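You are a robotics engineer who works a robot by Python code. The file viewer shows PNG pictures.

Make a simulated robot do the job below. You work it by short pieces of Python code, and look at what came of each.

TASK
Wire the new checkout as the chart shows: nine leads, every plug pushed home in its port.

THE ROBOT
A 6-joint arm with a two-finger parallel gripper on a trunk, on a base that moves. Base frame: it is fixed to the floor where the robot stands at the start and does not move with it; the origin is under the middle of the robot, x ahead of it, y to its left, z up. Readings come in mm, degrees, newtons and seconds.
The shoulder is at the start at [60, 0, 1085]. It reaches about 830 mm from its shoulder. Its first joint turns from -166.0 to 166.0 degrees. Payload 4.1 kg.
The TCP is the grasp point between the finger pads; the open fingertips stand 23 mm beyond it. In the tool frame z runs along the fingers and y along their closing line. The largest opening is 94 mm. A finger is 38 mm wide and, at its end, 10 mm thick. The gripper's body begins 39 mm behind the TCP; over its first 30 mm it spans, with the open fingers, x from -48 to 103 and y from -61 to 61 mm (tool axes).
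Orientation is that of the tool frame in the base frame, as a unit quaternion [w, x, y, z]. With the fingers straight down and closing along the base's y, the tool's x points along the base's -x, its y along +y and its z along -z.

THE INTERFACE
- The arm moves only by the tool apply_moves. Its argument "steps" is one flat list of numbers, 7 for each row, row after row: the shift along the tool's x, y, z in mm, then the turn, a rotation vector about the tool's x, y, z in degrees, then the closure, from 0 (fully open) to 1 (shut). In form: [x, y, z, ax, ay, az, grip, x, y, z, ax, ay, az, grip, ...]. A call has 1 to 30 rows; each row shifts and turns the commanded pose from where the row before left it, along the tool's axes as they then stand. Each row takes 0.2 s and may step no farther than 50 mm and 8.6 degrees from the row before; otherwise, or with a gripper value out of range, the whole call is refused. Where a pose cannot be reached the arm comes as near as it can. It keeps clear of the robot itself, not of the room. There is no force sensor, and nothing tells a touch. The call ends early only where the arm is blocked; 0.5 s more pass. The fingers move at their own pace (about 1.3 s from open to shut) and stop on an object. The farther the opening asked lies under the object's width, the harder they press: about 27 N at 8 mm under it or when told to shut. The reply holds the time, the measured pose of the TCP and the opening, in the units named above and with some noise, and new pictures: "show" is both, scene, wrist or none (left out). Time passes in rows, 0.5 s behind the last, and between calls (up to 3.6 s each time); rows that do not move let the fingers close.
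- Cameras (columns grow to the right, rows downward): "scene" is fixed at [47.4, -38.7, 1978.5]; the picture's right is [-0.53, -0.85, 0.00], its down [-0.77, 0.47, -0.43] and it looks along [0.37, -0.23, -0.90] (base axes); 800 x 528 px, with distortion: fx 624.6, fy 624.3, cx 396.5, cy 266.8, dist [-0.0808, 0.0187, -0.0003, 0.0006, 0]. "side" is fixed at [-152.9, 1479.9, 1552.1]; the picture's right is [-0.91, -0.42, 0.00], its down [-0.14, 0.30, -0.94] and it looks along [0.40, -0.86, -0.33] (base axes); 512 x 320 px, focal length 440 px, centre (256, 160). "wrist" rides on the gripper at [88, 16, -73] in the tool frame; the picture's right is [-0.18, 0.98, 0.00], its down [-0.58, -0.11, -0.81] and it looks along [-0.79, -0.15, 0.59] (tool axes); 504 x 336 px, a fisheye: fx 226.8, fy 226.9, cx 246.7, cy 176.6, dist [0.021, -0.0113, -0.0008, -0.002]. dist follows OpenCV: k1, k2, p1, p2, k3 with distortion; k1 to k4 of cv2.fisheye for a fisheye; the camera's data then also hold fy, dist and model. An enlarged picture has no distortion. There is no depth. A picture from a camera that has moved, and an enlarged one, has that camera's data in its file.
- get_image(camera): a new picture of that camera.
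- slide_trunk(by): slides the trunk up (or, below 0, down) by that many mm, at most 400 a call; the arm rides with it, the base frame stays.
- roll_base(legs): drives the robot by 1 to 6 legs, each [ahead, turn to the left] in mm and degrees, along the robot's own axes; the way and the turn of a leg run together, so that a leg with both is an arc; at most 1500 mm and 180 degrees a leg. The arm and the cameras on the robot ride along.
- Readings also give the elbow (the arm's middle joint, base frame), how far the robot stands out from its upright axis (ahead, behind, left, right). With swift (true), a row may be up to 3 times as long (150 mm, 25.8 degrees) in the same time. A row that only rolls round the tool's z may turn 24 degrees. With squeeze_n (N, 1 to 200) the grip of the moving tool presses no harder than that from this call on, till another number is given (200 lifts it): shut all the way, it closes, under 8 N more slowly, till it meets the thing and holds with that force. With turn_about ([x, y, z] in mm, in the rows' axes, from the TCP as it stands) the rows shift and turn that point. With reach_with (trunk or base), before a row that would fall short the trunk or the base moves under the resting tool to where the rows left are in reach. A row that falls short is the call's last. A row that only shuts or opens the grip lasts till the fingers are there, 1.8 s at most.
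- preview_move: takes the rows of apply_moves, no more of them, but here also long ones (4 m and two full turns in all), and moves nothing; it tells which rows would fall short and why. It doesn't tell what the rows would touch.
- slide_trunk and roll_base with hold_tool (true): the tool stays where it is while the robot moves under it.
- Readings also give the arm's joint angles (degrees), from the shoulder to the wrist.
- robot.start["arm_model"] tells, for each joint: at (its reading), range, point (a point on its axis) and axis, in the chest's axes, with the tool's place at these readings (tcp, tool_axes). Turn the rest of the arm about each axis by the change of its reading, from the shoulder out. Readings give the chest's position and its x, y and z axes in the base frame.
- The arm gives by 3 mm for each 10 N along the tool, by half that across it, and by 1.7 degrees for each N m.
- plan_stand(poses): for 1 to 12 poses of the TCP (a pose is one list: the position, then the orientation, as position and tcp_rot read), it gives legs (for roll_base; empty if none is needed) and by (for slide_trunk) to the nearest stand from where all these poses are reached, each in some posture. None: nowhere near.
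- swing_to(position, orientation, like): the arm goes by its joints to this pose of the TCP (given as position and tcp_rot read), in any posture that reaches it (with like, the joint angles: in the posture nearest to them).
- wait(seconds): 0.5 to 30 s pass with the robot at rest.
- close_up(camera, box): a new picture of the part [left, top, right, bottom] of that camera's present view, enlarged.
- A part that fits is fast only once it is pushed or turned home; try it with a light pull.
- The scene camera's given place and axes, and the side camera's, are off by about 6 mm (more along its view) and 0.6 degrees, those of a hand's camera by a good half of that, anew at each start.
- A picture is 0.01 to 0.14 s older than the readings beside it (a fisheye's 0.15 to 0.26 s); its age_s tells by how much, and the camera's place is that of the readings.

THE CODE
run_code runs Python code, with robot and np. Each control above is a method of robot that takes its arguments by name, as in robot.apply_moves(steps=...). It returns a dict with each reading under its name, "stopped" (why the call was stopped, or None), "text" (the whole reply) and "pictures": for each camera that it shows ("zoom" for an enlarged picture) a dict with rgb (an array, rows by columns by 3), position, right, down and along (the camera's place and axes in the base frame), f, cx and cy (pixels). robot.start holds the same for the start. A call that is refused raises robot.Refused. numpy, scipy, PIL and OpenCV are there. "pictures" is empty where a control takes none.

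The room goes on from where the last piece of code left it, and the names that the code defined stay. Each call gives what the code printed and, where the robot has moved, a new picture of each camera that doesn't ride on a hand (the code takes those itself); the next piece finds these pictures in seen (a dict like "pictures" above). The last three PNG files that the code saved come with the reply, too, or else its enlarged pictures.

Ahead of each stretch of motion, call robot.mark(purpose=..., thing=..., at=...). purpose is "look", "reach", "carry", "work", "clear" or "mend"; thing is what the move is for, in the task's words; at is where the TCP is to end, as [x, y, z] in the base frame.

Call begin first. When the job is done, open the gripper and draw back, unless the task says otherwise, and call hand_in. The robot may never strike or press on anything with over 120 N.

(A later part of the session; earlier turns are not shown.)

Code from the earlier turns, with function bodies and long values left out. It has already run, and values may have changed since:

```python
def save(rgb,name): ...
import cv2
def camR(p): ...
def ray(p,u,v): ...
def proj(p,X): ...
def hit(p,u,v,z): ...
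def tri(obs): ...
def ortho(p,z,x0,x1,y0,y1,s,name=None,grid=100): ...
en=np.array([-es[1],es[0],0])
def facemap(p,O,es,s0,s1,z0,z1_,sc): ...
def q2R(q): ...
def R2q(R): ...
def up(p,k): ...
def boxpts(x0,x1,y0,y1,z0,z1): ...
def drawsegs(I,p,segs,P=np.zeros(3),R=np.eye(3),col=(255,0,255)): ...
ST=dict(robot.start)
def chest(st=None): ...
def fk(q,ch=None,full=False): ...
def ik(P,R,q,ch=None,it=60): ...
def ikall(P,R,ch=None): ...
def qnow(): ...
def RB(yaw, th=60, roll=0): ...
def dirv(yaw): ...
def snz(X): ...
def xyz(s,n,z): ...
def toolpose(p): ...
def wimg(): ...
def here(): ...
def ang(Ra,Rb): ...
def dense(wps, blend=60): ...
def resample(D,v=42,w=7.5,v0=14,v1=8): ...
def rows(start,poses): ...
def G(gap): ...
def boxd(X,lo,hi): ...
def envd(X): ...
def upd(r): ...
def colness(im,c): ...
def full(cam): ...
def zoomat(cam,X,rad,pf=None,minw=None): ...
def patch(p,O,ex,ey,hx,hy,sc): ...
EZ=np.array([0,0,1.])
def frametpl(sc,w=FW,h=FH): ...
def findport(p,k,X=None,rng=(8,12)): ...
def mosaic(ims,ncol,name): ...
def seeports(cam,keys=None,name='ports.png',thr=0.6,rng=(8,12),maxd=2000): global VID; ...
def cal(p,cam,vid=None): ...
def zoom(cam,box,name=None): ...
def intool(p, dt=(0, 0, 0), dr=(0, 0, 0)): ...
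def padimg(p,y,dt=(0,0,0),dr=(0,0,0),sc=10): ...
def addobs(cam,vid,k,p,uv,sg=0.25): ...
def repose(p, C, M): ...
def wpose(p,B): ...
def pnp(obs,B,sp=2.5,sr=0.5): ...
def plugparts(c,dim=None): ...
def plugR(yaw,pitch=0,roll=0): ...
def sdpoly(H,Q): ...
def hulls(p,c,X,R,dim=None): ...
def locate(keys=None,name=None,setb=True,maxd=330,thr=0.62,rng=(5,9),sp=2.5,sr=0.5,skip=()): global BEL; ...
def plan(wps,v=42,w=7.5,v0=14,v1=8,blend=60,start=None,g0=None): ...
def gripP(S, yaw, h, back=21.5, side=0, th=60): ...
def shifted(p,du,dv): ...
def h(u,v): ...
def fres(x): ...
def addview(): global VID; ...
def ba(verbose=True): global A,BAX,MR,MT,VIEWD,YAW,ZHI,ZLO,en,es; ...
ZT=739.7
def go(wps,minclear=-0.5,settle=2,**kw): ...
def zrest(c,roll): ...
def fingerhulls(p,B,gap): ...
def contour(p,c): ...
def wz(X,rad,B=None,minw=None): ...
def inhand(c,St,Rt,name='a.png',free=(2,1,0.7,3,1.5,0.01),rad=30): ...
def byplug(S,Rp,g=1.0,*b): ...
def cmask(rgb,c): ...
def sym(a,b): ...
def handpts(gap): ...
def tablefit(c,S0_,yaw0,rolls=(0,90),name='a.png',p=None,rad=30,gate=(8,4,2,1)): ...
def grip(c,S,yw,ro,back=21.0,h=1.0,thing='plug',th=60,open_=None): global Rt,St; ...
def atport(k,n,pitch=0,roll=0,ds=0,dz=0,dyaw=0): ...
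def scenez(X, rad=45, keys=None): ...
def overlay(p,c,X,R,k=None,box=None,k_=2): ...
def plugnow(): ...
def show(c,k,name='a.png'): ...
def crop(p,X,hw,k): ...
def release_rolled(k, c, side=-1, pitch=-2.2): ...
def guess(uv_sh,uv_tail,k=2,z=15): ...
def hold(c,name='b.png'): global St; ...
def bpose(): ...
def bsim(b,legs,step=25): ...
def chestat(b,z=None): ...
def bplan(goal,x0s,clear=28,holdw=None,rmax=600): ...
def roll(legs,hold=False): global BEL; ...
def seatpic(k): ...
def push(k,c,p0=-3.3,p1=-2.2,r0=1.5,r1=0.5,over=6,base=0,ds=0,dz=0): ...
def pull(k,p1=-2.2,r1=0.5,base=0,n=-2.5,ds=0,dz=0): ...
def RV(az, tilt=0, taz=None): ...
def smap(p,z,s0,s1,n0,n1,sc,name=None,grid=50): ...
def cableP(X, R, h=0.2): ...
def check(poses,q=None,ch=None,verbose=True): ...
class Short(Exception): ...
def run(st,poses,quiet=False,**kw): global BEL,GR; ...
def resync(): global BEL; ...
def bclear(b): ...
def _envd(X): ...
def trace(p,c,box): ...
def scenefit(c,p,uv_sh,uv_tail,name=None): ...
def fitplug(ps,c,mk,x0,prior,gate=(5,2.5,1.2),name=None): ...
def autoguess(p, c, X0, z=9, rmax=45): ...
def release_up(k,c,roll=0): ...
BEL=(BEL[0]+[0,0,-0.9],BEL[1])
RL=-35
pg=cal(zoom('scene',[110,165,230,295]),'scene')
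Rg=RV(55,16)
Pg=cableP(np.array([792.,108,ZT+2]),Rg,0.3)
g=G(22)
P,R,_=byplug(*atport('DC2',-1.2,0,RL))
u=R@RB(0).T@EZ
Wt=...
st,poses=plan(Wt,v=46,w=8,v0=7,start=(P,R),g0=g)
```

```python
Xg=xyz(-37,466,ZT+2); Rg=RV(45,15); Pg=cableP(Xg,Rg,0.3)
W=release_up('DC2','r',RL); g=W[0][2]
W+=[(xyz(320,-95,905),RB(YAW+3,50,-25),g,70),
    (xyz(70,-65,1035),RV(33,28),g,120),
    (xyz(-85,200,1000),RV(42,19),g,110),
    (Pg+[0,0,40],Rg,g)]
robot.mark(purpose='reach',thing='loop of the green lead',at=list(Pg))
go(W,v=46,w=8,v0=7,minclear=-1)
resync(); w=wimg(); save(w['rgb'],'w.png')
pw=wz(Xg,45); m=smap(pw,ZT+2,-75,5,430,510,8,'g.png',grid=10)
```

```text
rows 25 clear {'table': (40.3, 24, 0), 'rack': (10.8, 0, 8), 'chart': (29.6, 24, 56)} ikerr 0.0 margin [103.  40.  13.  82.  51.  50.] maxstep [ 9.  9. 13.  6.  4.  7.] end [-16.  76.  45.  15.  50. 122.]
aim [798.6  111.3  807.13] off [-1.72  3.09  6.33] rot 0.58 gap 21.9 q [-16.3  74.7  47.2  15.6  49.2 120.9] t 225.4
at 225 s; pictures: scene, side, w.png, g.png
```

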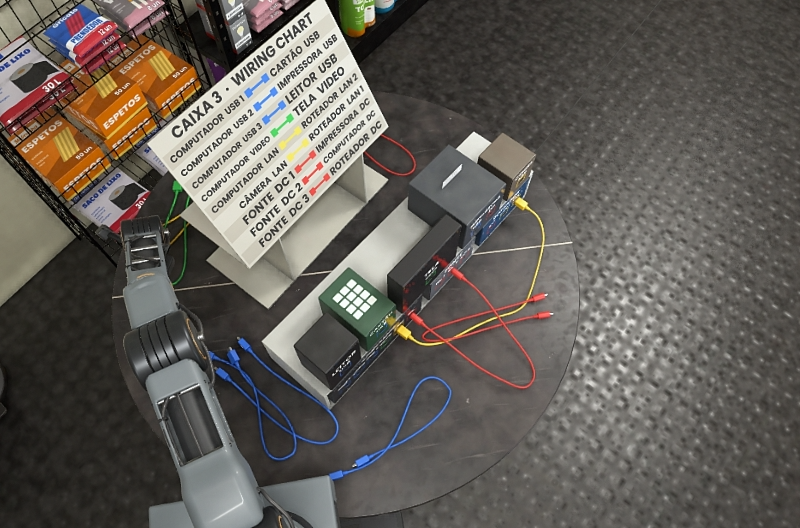

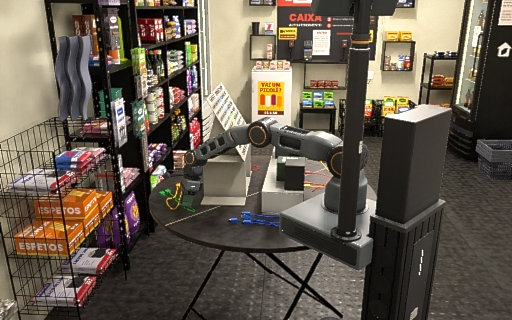

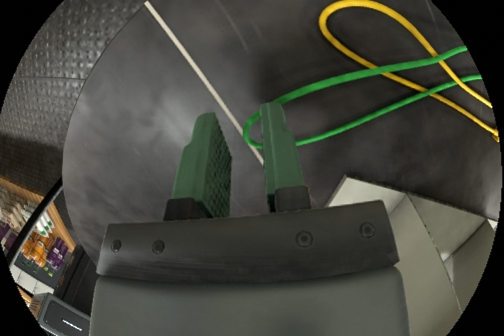

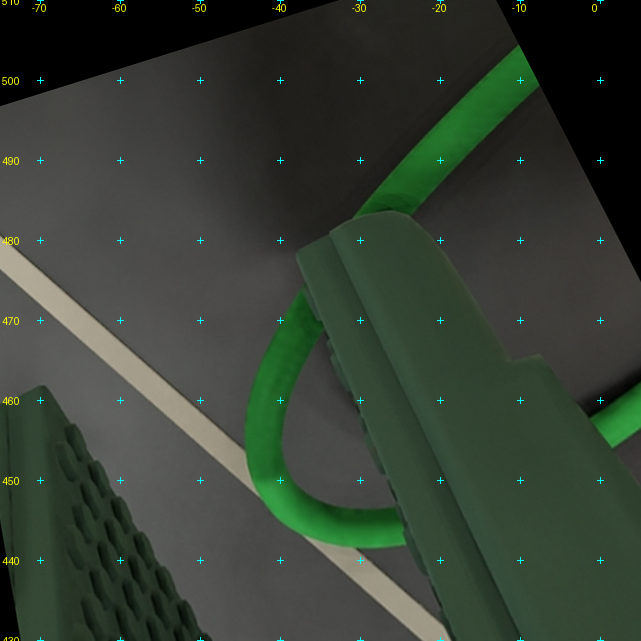

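```python
pw=wz(Xg+[15,0,5],70); ps_=pg; pd_=cal(zoom('side',[170,190,210,218]),'side'); save(cv2.resize(pd_['rgb'],None,fx=2,fy=2),'h.png')
ims=[]
for dz in (2,8,14,20):
    a=smap(pw,ZT+dz,-70,40,420,540,4); b=smap(ps_,ZT+dz,-70,40,420,540,4)
    ims.append(((a.astype(float)+b)/2*1.4).clip(0,255).astype(np.uint8))
mosaic(ims,4,'g.png')
```

```text
at 225 s; pictures: h.png, g.png
```

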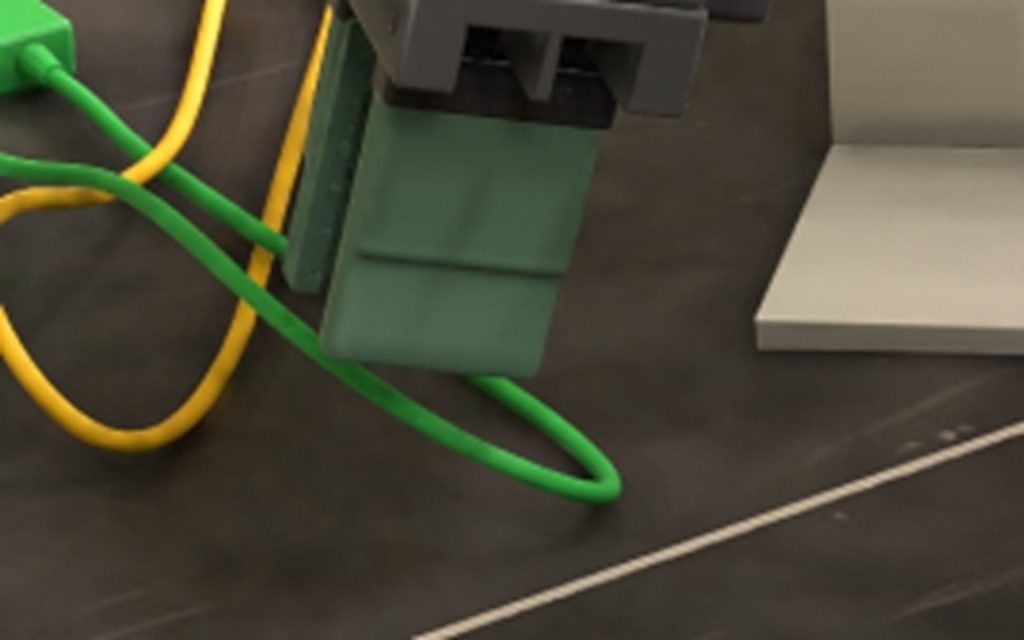

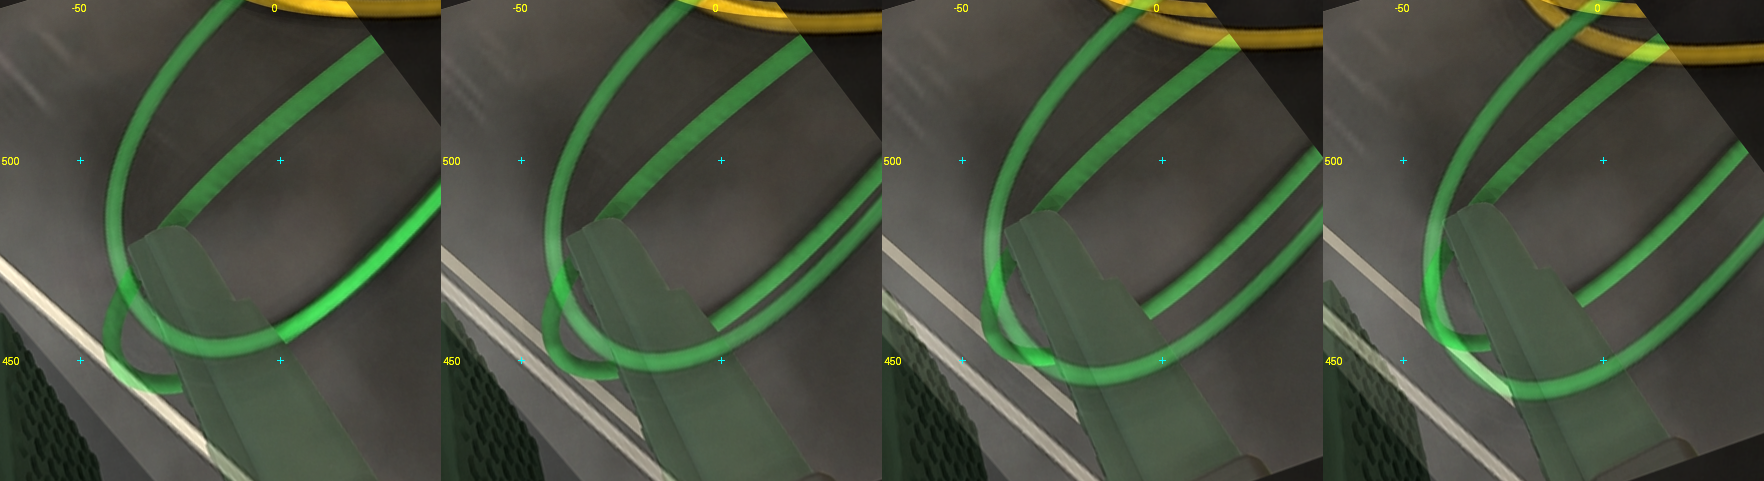

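```python
from scipy import ndimage as ndi
def ridge(p,c='g',smin=130):
    hh=cv2.cvtColor(cv2.GaussianBlur(p['rgb'],(0,0),0.9),cv2.COLOR_RGB2HSV).astype(int)
    m=((hh[...,0]>50)&(hh[...,0]<76)&(hh[...,1]>smin)&(hh[...,2]>25)) if c=='g' else cmask(p['rgb'],c)>0
    return ndi.distance_transform_edt(m)-ndi.distance_transform_edt(~m)
def samp(p,D,X):
    uv=np.array([proj(p,x) for x in X]) if np.ndim(proj(p,X[0]))==1 and len(X)<50 else None
    return uv
```

```text
at 225 s; pictures: none, as the robot has not moved
```

```python
def Dat(p,D,X):
    uv=proj(p,X); return ndi.map_coordinates(D,[uv[:,1],uv[:,0]],order=1,cval=-50)
Dw,Ds,Dd=ridge(pw),ridge(ps_),ridge(pd_)
# points on the scene curve (plane z=ZT+2 map), swept along the scene ray
out=[]
for s_,n_ in [(-25,526),(-37,504),(-41.5,487),(-40.5,475),(-37,466),(-31,458.5),(-24,454),(-15,453),(0,458),(25,475)]:
    X=xyz(s_,n_,ZT+2); d=ps_['position']-X; d/=d[2]; zz=np.arange(-2,50,0.25); Xs=X+zz[:,None]*d
    a=Dat(pw,Dw,Xs); b=Dat(pd_,Dd,Xs)
    pk=lambda a:[(float(zz[i]+2),round(a[i],1)) for i in range(1,len(a)-1) if a[i]>1.5 and a[i]>=a[max(0,i-8):i+8].max() and a[i]>a[i-1]]
    print(s_,n_,'wrist',pk(a),'side',pk(b), [np.round(snz(X+(z-2)*d),1) for z,_ in pk(a)])
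```

```text
-25 526 wrist [(39.0, np.float64(9.4))] side [(44.75, np.float64(5.5))] [array([-28.2, 501.9, 778.7])]
-37 504 wrist [(51.5, np.float64(5.1))] side [(39.25, np.float64(5.3))] [array([-40.8, 472.7, 791.2])]
-41.5 487 wrist [(24.75, np.float64(6.9)), (35.0, np.float64(5.8))] side [(33.5, np.float64(5.3)), (44.5, np.float64(2.3))] [array([-43.2, 472.9, 764.4]), array([-43.9, 466.6, 774.7])]
-40.5 475 wrist [(12.5, np.float64(7.0)), (25.5, np.float64(5.8))] side [(28.25, np.float64(4.3)), (39.5, np.float64(5.6))] [array([-41.3, 468.6, 752.2]), array([-42.2, 460.7, 765.2])]
-37 466 wrist [(19.75, np.float64(5.3))] side [(23.5, np.float64(4.7)), (33.25, np.float64(5.4))] [array([-38.4, 455.3, 759.4])]
-31 458.5 wrist [(14.5, np.float64(5.3))] side [(18.5, np.float64(5.0)), (25.5, np.float64(5.3))] [array([-32. , 451. , 754.2])]
-24 454 wrist [] side [(14.75, np.float64(7.0)), (18.5, np.float64(6.0))] []
-15 453 wrist [] side [(10.25, np.float64(7.6))] []
0 458 wrist [(2.75, np.float64(3.5))] side [(2.5, np.float64(5.0)), (9.75, np.float64(5.4))] [array([ -0.1, 457.6, 742.4])]
25 475 wrist [(0.75, np.float64(7.0))] side [(6.75, np.float64(5.7))] [array([ 25.2, 475.8, 740.4])]
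at 225 s; pictures: none, as the robot has not moved
```

```python
Rg=RV(45,15); Cf=xyz(-37,459,751+19*np.sin(np.radians(15))); Pg=Cf-Rg@[0,0,23]
robot.mark(purpose='reach',thing='loop of the green lead',at=list(Pg))
go([(Pg+[0,0,20],Rg,G(27),8),(Pg,Rg,G(27))],v=10,v0=6,v1=3,settle=0)
run(BEL,[(BEL[0],BEL[1],1.0)]*2)
save(wimg()['rgb'],'w.png')
W=[(Pg+[5,0,120],Rg,1.0,60),(Pg+[0,0,235],RV(47,13),1.0)]
robot.mark(purpose='carry',thing='green lead, lifted off the yellow one',at=list(W[-1][0]))
go(W,v=18,v0=6,v1=6)
save(wimg()['rgb'],'w.png'); save(cv2.resize(zoom('side',[120,120,260,230])['rgb'],None,fx=2,fy=2),'h.png')
```

```text
rows 6 clear {'table': (11.3, 5, 0), 'chart': (23.4, 5, 56)} ikerr 0.0 margin [148.  42.  47. 147.  67.  52.] maxstep [1. 1. 2. 0. 1. 1.] end [-15.  76.  51.  17.  45. 118.]
aim [782.26  99.48 778.13] off [ 0.57 -0.55 -0.52] rot 0.15 gap 26.6 q [-14.9  76.6  50.2  16.4  44.8 118.4] t 227.0
aim [782.26  99.48 778.13] off [ 0.63 -0.52 -0.49] rot 0.16 gap 3.5 q [-14.9  76.6  50.2  16.4  44.8 118.4] t 228.1
rows 15 clear {'table': (20.5, 0, 0), 'chart': (22.4, 6, 56)} ikerr 0.0 margin [149.  43.  50. 148.  48.  48.] maxstep [0. 2. 1. 0. 2. 0.] end [-15.  54.  52.  11.  67. 124.]
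aim [ 782.26   99.48 1013.13] off [-0.87  0.19 -0.89] rot 0.35 gap 3.5 q [-15.2  53.4  52.5  11.5  66.3 123.7] t 231.7
at 232 s; pictures: scene, side, w.png, h.png
```

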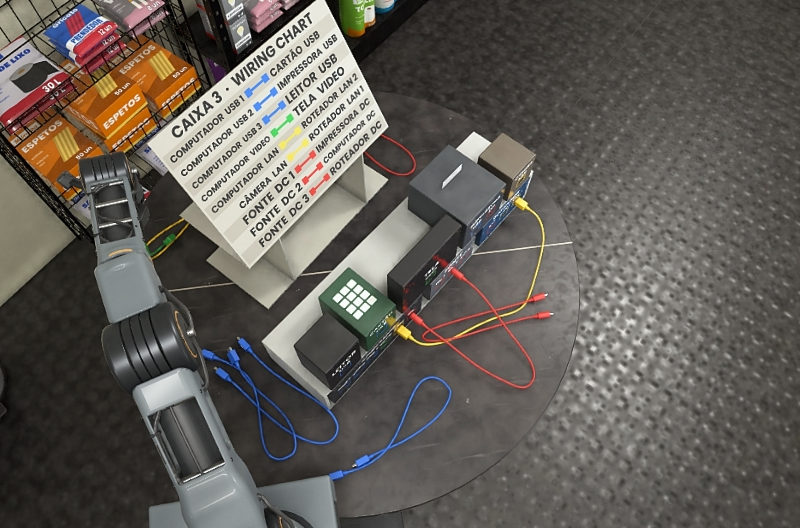

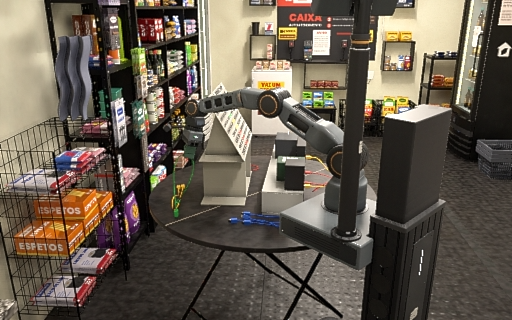

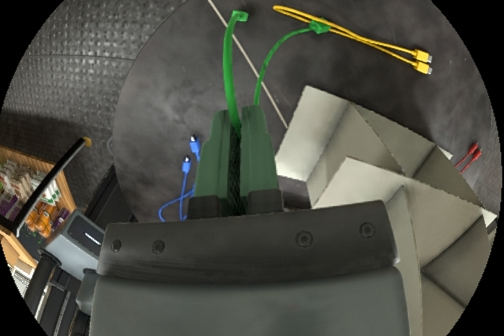

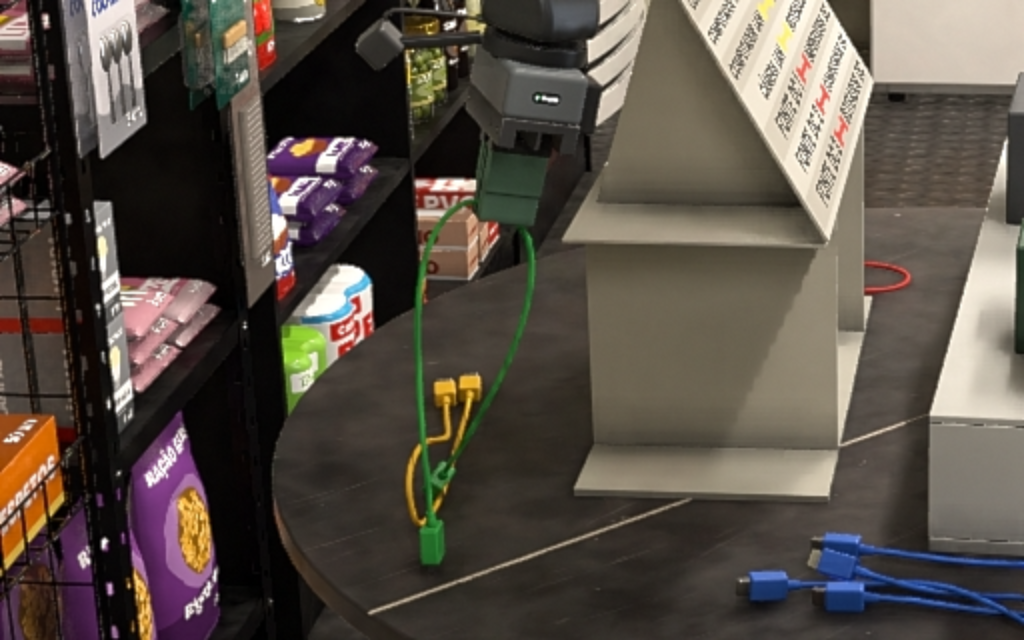

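```python
a=zoom('side',[160,180,205,222])['rgb']; b=zoom('wrist',[270,0,370,67])['rgb']; c_=zoom('scene',[135,210,200,270])['rgb']
mosaic([a,b,c_],3,'g.png')
ps=cal(full('scene'),'scene'); m=smap(cal(zoom('scene',[180,230,600,528]),'scene'),ZT+3,-250,650,-340,260,1.6,'h.png')
```

```text
at 232 s; pictures: h.png
```

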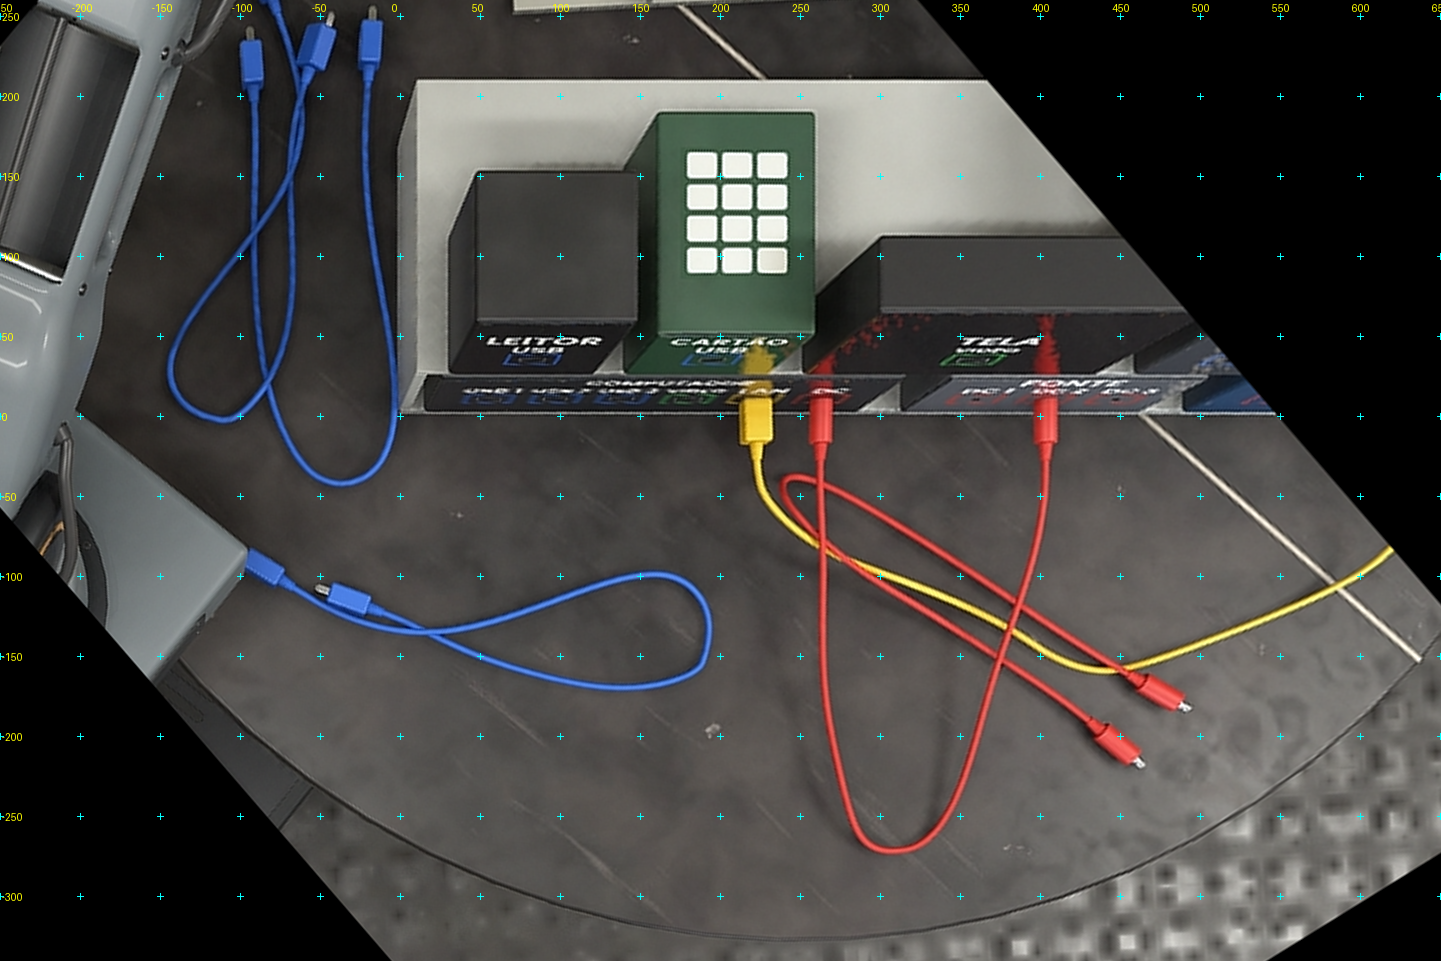

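```python
mosaic([a,b,c_[:,100:700]],3,'g.png')
```

```text
at 232 s; pictures: g.png
```

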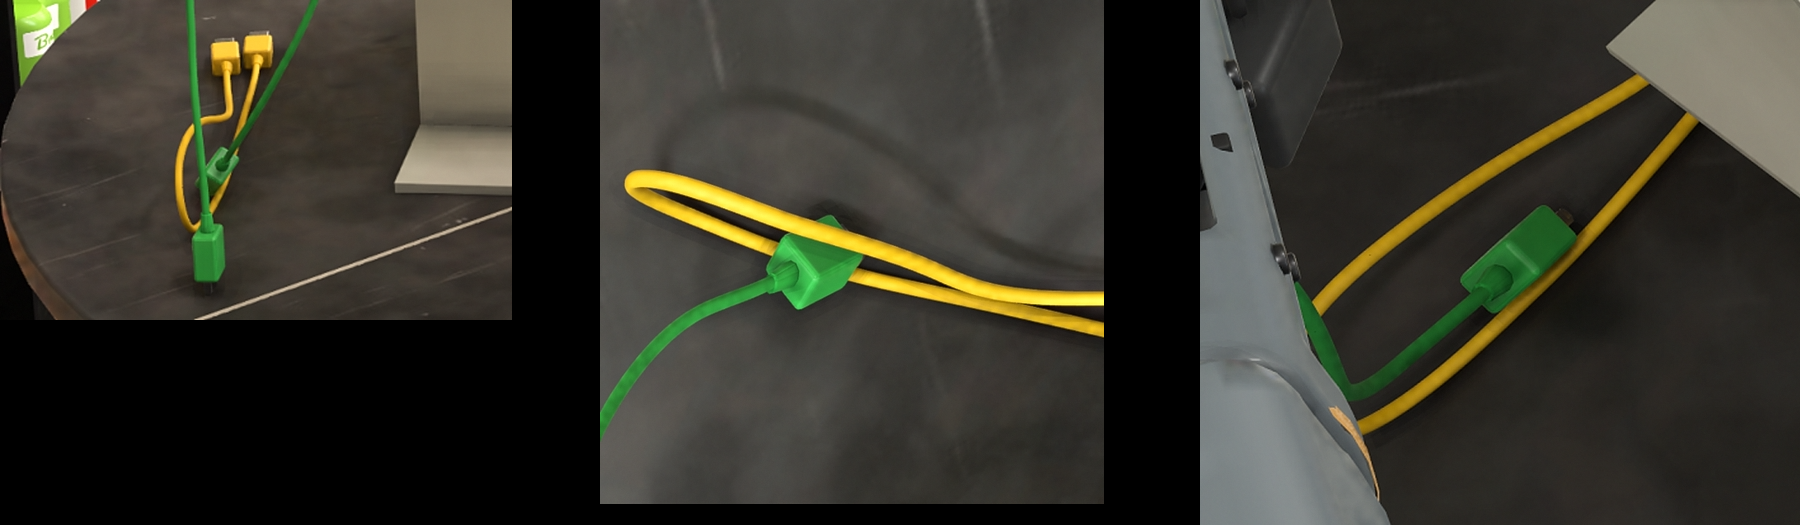

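```python
W=[(BEL[0]+[0,4,60],RV(46,12),1.0,30),(xyz(-55,410,1150),RV(42,8),1.0)]
robot.mark(purpose='carry',thing='green lead, lifted off the yellow one',at=list(W[-1][0]))
go(W,v=14,v0=6,v1=6)
save(wimg()['rgb'],'w.png'); psd=cal(zoom('side',[120,110,270,230]),'side'); save(cv2.resize(psd['rgb'],None,fx=2,fy=2),'h.png')
```

```text
rows 12 clear {'chart': (25.7, 0, 56)} ikerr 0.0 margin [147.  65.  44. 153.  32.  38.] maxstep [0. 2. 2. 1. 2. 1.] end [-17.  40.  51.   6.  83. 134.]
aim [ 734.31  105.79 1150.  ] off [-1.67 -0.99 -0.66] rot 0.46 gap 3.5 q [-16.7  39.5  52.8   5.7  81.8 133.9] t 234.9
at 235 s; pictures: scene, side, w.png, h.png
```

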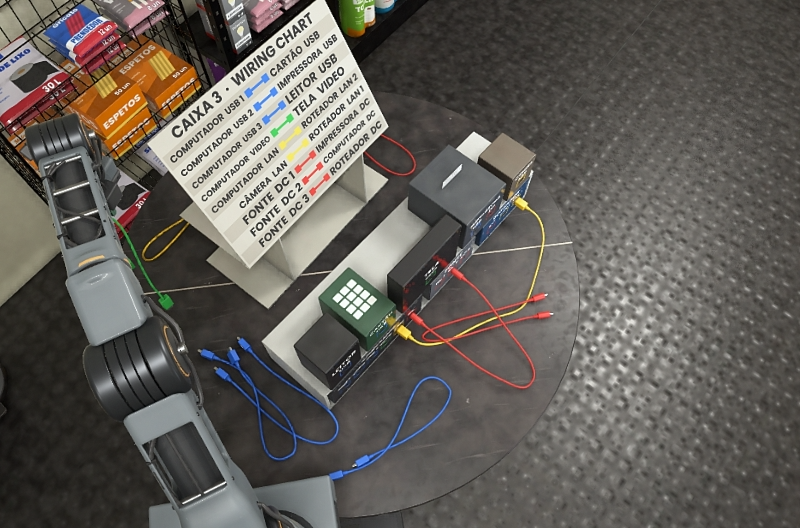

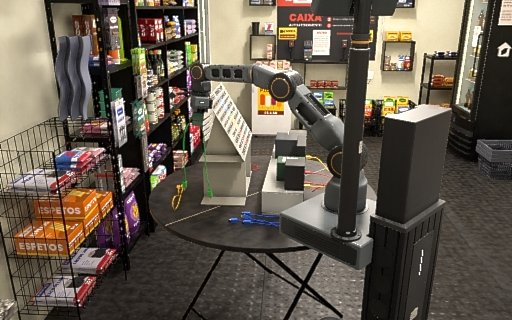

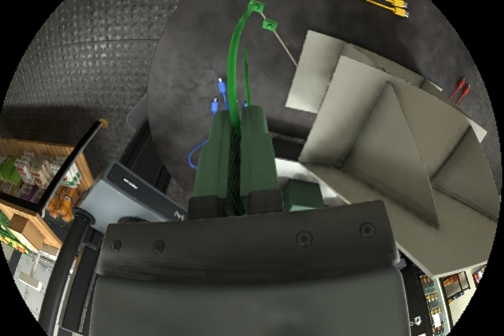

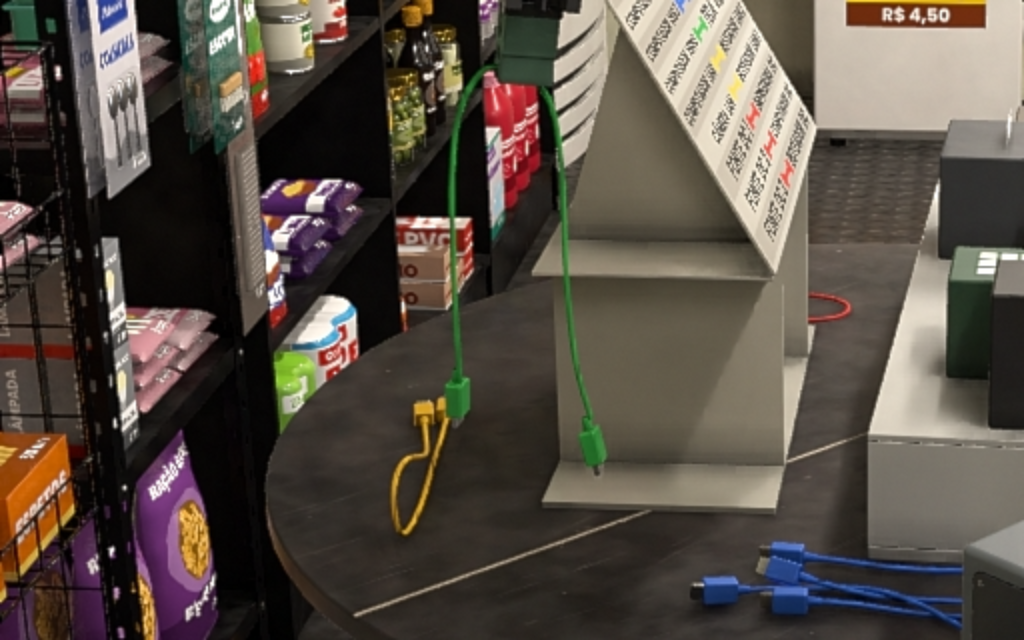

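```python
W=[(xyz(-65,200,1215),RV(48,4),1.0,90),(xyz(-25,-60,1240),RV(55,0),1.0,90),(xyz(55,-222,1150),RV(55,0),1.0,50),(xyz(62,-226,1088),RV(55,0),1.0)]
st,poses=plan(W,v=24,w=5,v0=6,v1=4); _=check(poses)
W2=[(xyz(125,-228,1010),RV(50),1.0,40),(xyz(290,-232,850),RV(30),1.0,50),(xyz(335,-234,795),RV(25),1.0)]
st2,poses2=plan(W2,v=20,v0=8,v1=5,start=W[-1][:2]); _=check(poses2,q=_[0][-1])
```

```text
rows 33 clear {'chart': (56.7, 0, 38)} ikerr 0.0 margin [ 97.  61.  24. 158.  27.  39.] maxstep [5. 5. 6. 0. 4. 6.] end [ 67.  -3. 123.   0.  61.  38.]
rows 22 clear {'table': (32.3, 21, 0)} ikerr 0.0 margin [ 97.  46.  25. 164.  56.  98.] maxstep [0. 4. 5. 0. 2. 2.] end [61. 72. 56.  0. 53. 74.]
at 235 s; pictures: none, as the robot has not moved
```

```python
robot.mark(purpose='carry',thing='green lead, laid in front of the rack',at=list(xyz(325,-228,790)))
W=[(xyz(-65,200,1215),RV(48,4),1.0,90),(xyz(-25,-60,1240),RV(55,0),1.0,90),(xyz(55,-222,1150),RV(55,0),1.0,50),(xyz(62,-226,1092),RV(55,0),1.0)]
go(W,v=24,w=5,v0=6,v1=4,settle=2)
wa=wimg()['rgb']
W2=[(xyz(120,-227,1010),RV(50),1.0,40),(xyz(282,-228,850),RV(30),1.0,50),(xyz(325,-228,790),RV(25),1.0)]
go(W2,v=20,v0=8,v1=5)
mosaic([wa,wimg()['rgb']],2,'w.png')
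m=smap(cal(zoom('scene',[300,300,600,498]),'scene'),ZT+3,-100,450,-340,0,2.4,'h.png')
```

```text
rows 33 clear {'chart': (56.7, 0, 38)} ikerr 0.0 margin [ 97.  61.  25. 158.  27.  39.] maxstep [5. 5. 6. 0. 4. 6.] end [ 67.  -4. 122.   0.  62.  38.]
aim [ 164.85 -200.64 1092.  ] off [-2.49  1.09 -3.49] rot 0.56 gap 3.5 q [ 67.4  -4.  123.    0.4  60.8  37.1] t 242.8
rows 22 clear {'table': (27.3, 21, 0)} ikerr 0.0 margin [ 97.  48.  25. 164.  55.  98.] maxstep [0. 4. 5. 0. 2. 2.] end [60. 70. 60. -0. 50. 74.]
aim [ 243.62 -451.58  790.  ] off [-1.37  2.1  -3.48] rot 0.11 gap 2.9 q [60.3 69.9 61.   0.  49.  74.1] t 247.9
at 248 s; pictures: scene, side, w.png, h.png
```

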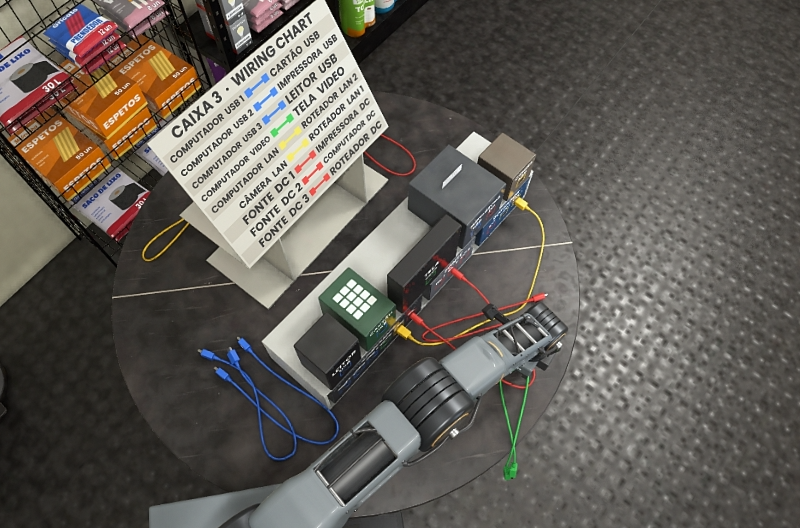

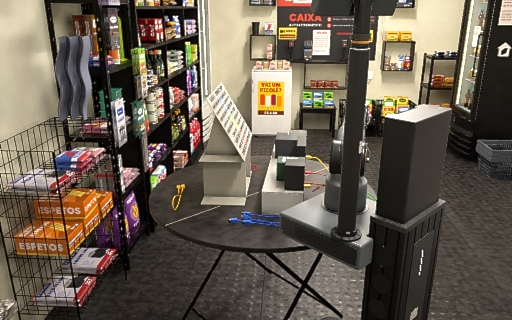

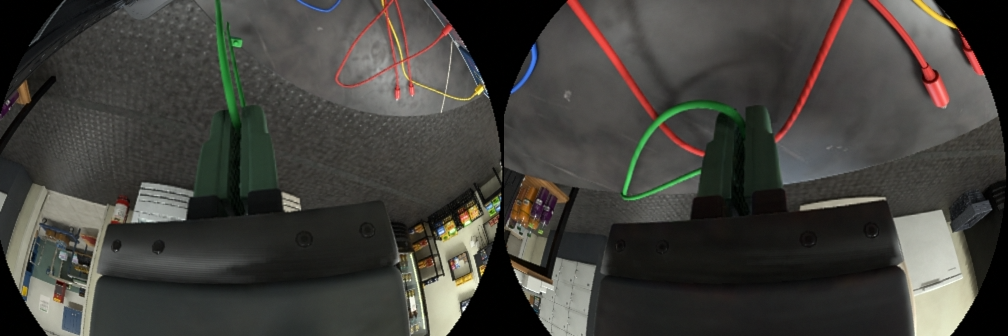

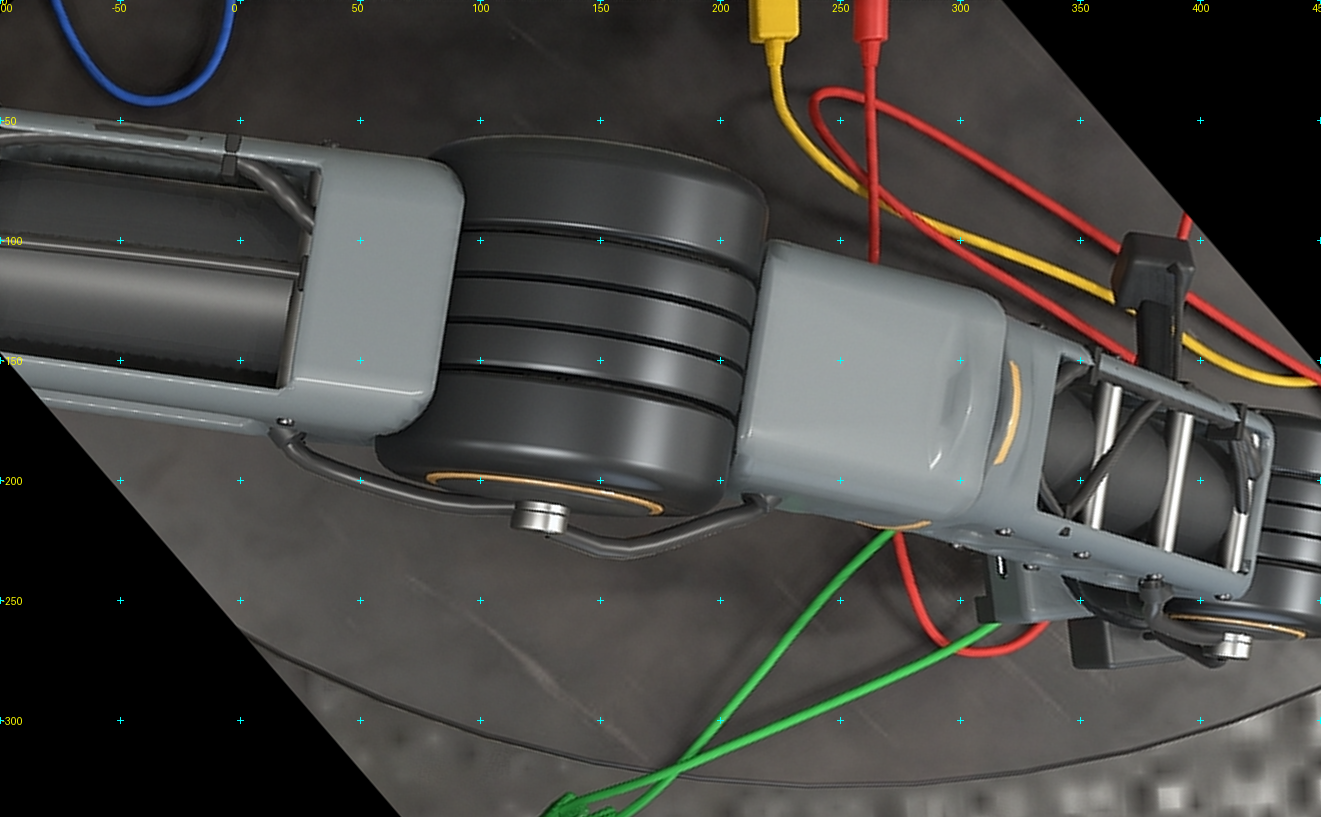

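```python
a=zoom('scene',[470,420,560,500])['rgb']; b=wimg()['rgb']; c_=zoom('wrist',[80,130,200,210])['rgb']
mosaic([a,c_],2,'g.png'); print(ST['finger_gap'])
```

```text
2.9
at 252 s; pictures: g.png
```

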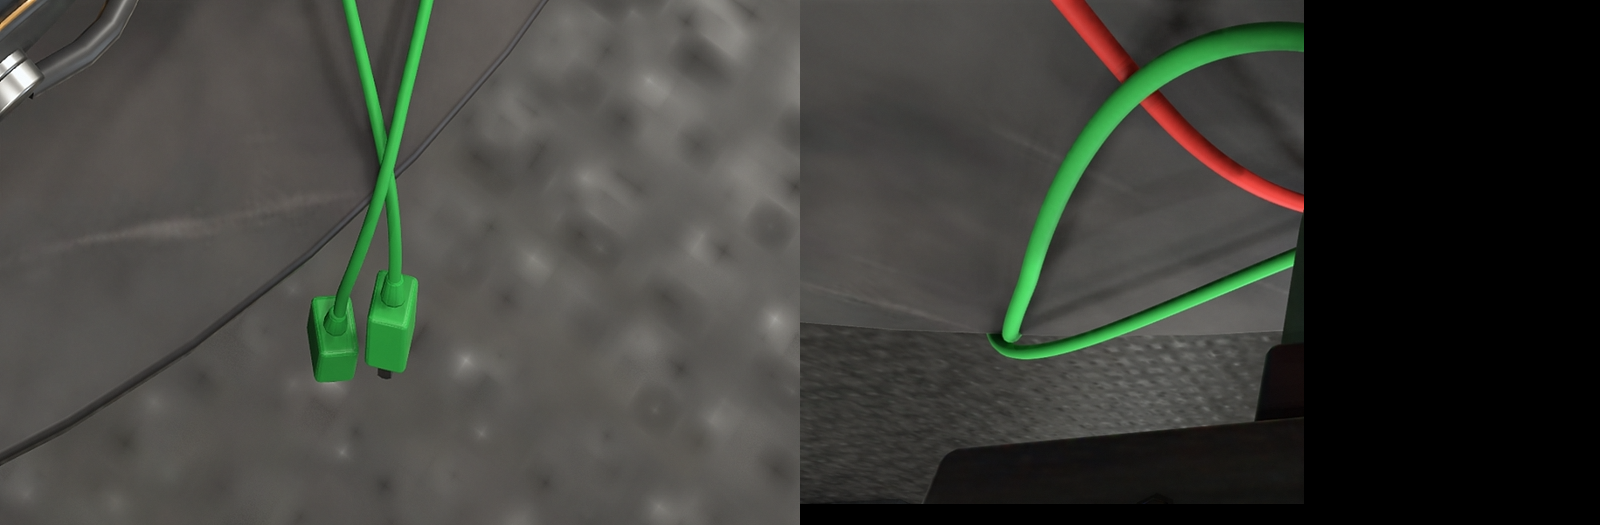

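```python
robot.mark(purpose='mend',thing='green lead: lift its plugs back over the table',at=list(xyz(105,-225,1095)))
W=[(xyz(275,-262,900),RV(30),1.0,50),(xyz(205,-300,1000),RV(38),1.0,40),(xyz(185,-292,1095),RV(45),1.0,20)]
go(W+[(xyz(170,-280,1103),RV(47),1.0)],v=14,v0=6,v1=3,settle=0)
go([(xyz(105,-225,1098),RV(55),1.0)],v=6,v0=2,v1=1,settle=0)
upd(robot.wait(seconds=2))
a=wimg()['rgb']; b=zoom('scene',[380,380,560,528])['rgb']
mosaic([a,b],2,'g.png')
```

```text
rows 28 clear {'table': (35.0, 0, 0)} ikerr 0.0 margin [ 93.  50.  51. 164.  47.  98.] maxstep [1. 2. 3. 0. 2. 2.] end [70. 16. 96. -0. 68. 43.]
aim [ 146.58 -320.   1103.  ] off [-3.04  1.55 -3.06] rot 0.33 gap 2.9 q [70.3 16.1 96.7  0.3 67.2 42.2] t 258.3
rows 17 clear {} ikerr 0.0 margin [ 94.  87.  33. 164.  47. 130.] maxstep [0. 1. 1. 0. 0. 0.] end [ 65.   3. 114.  -0.  63.  39.]
aim [ 178.99 -241.26 1098.  ] off [-1.27  1.07 -3.3 ] rot 0.43 gap 2.9 q [ 65.3   2.8 114.5   0.5  62.5  38.9] t 262.1
at 264 s; pictures: scene, side, g.png
```

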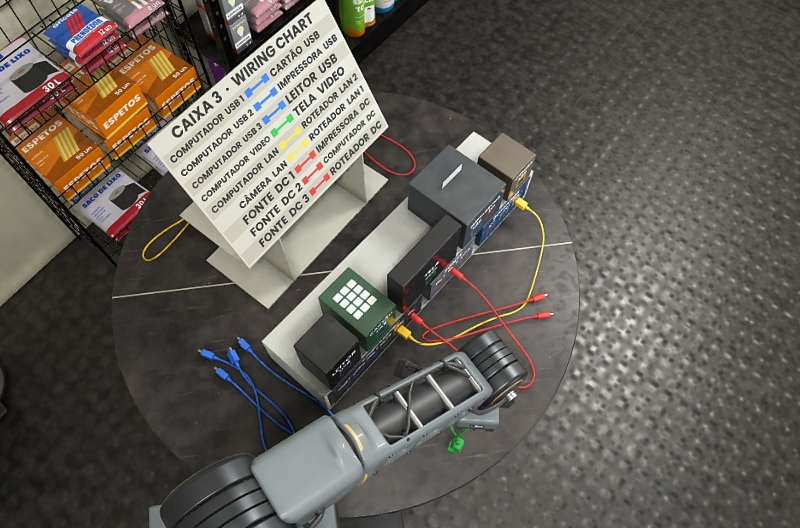

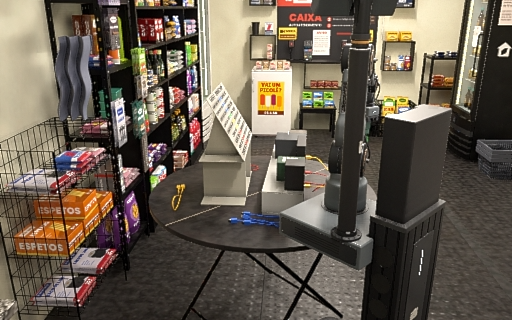

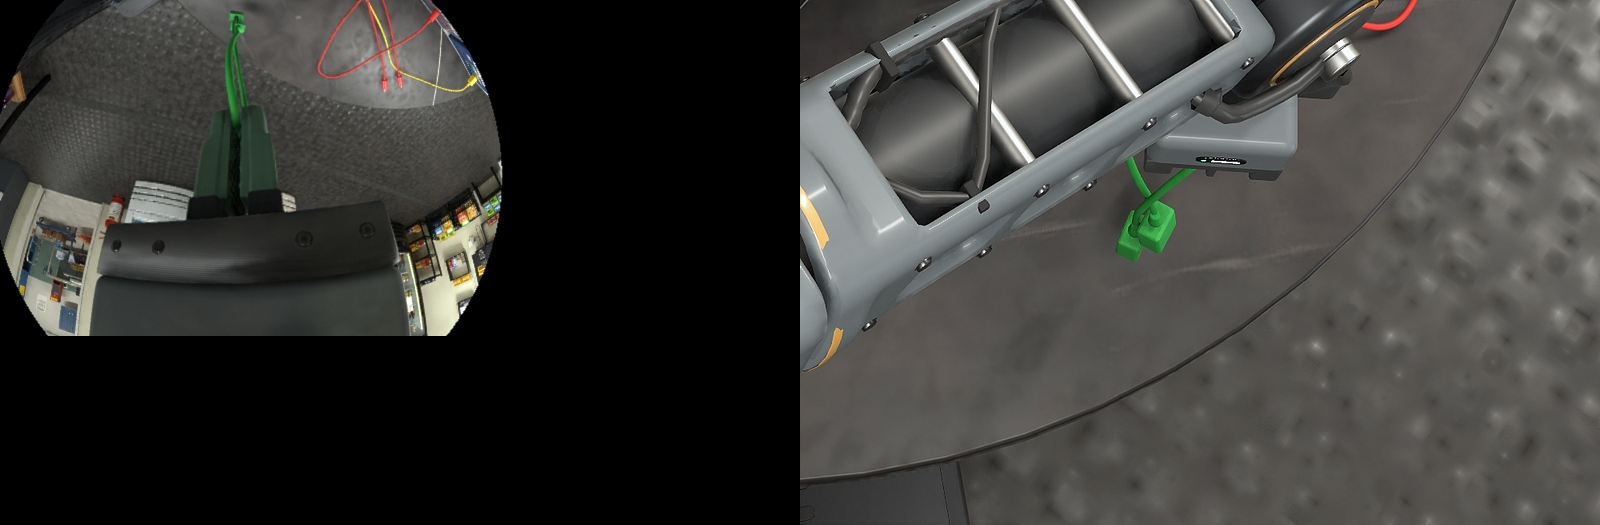

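```python
resync()
pw=wpose(zoom('wrist',[200,0,275,50]),BEL); ps=cal(zoom('scene',[425,415,495,461]),'scene')
mosaic([pw['rgb'],ps['rgb']],2,'g.png')
```

```text
at 267 s; pictures: g.png
```

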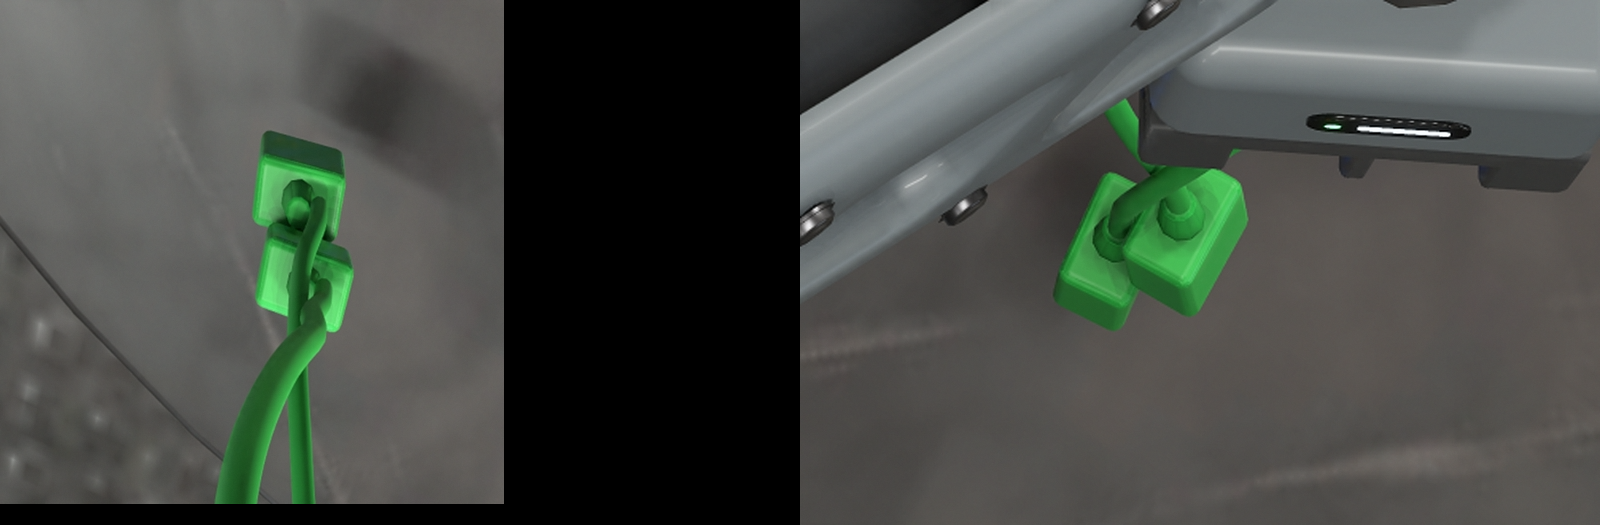

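```python
for nm,a_,b_ in (('long',(299,200),(310,243)),('short',(306,280),(381,222))):
    X,r_=tri([(pw,*a_),(ps,*b_)]); print(nm,snz(X),r_)
print(snz(BEL[0]))
```

```text
long [ 101.84 -221.28  823.07] [0.4, 0.4]
short [ 107.5  -228.92  843.05] [0.8, 0.8]
[ 103.76 -226.45 1094.46]
at 267 s; pictures: none, as the robot has not moved
```

```python
robot.mark(purpose='carry',thing='green lead, laid in front of the rack',at=list(xyz(365,-235,790)))
go([(xyz(92,-243,1058),RV(45),1.0,10),(xyz(97,-246,1044),RV(42),1.0,6),(xyz(130,-246,1036),RV(36),1.0,15),(xyz(170,-246,1032),RV(30),1.0)],v=7,v0=2,v1=2,settle=2)
pw=wpose(zoom('wrist',[130,0,330,133]),BEL); ps=cal(zoom('scene',[405,385,545,477]),'scene')
mosaic([pw['rgb'],ps['rgb']],2,'g.png')
```

```text
rows 21 clear {} ikerr 0.0 margin [ 96.  87.  28. 164.  53. 108.] maxstep [0. 1. 1. 0. 1. 2.] end [ 66.  19. 104.  -0.  56.  64.]
aim [ 178.94 -309.57 1032.  ] off [-1.63  1.19  1.09] rot 0.31 gap 2.9 q [ 65.7  19.  104.8  -0.2  56.2  63.9] t 271.4
at 272 s; pictures: scene, side, g.png
```

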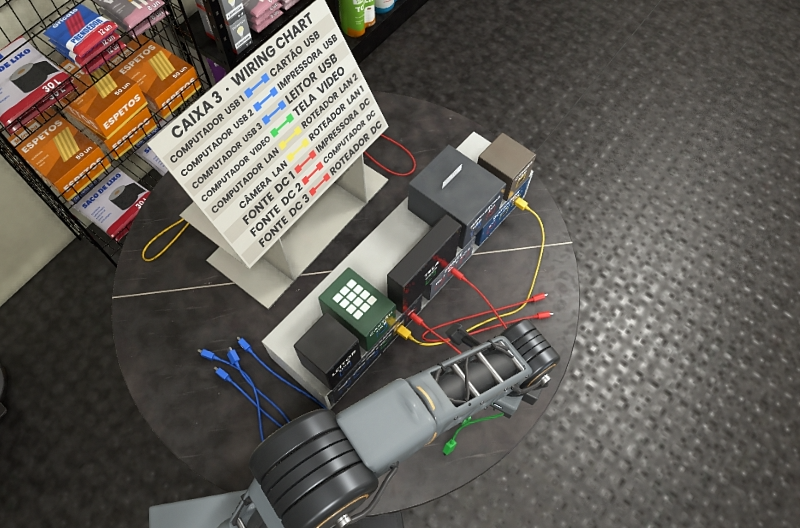

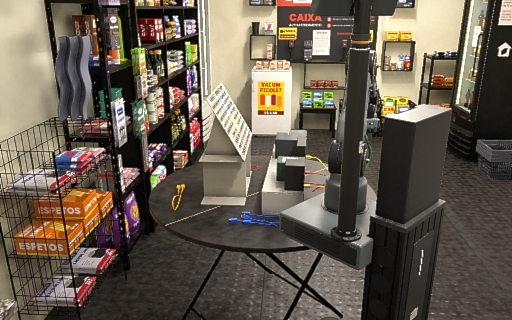

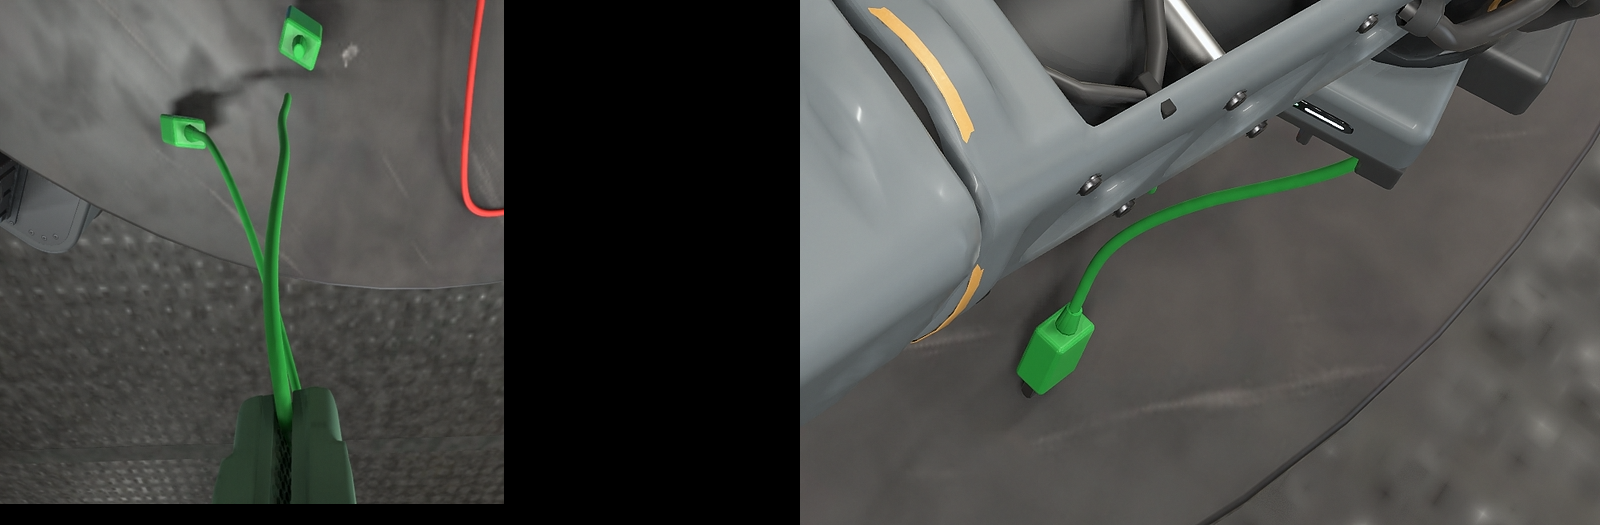

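```python
pw=wpose(zoom('wrist',[130,0,330,133]),BEL); a=pw['rgb']
W2=[(xyz(190,-245,1005),RV(28),1.0,15),(xyz(325,-240,860),RV(20,9,-75),1.0,50),(xyz(368,-238,792),RV(18,15,-75),1.0)]
go(W2,v=17,v0=4,v1=4)
m=smap(cal(zoom('scene',[400,340,600,472]),'scene'),ZT+8,20,450,-340,-120,2.8)
mosaic([wimg()['rgb'],a],2,'w.png'); save(m,'g.png')
```

```text
rows 21 clear {'table': (27.2, 20, 9)} ikerr 0.0 margin [ 99.  48.  43. 161.  59.  94.] maxstep [0. 3. 3. 0. 2. 1.] end [61. 70. 60.  3. 34. 78.]
aim [ 247.29 -495.57  792.  ] off [-3.17 -0.47 -0.31] rot 0.26 gap 2.9 q [61.2 70.2 60.6  2.8 34.4 78.1] t 280.1
at 280 s; pictures: scene, side, w.png, g.png
```

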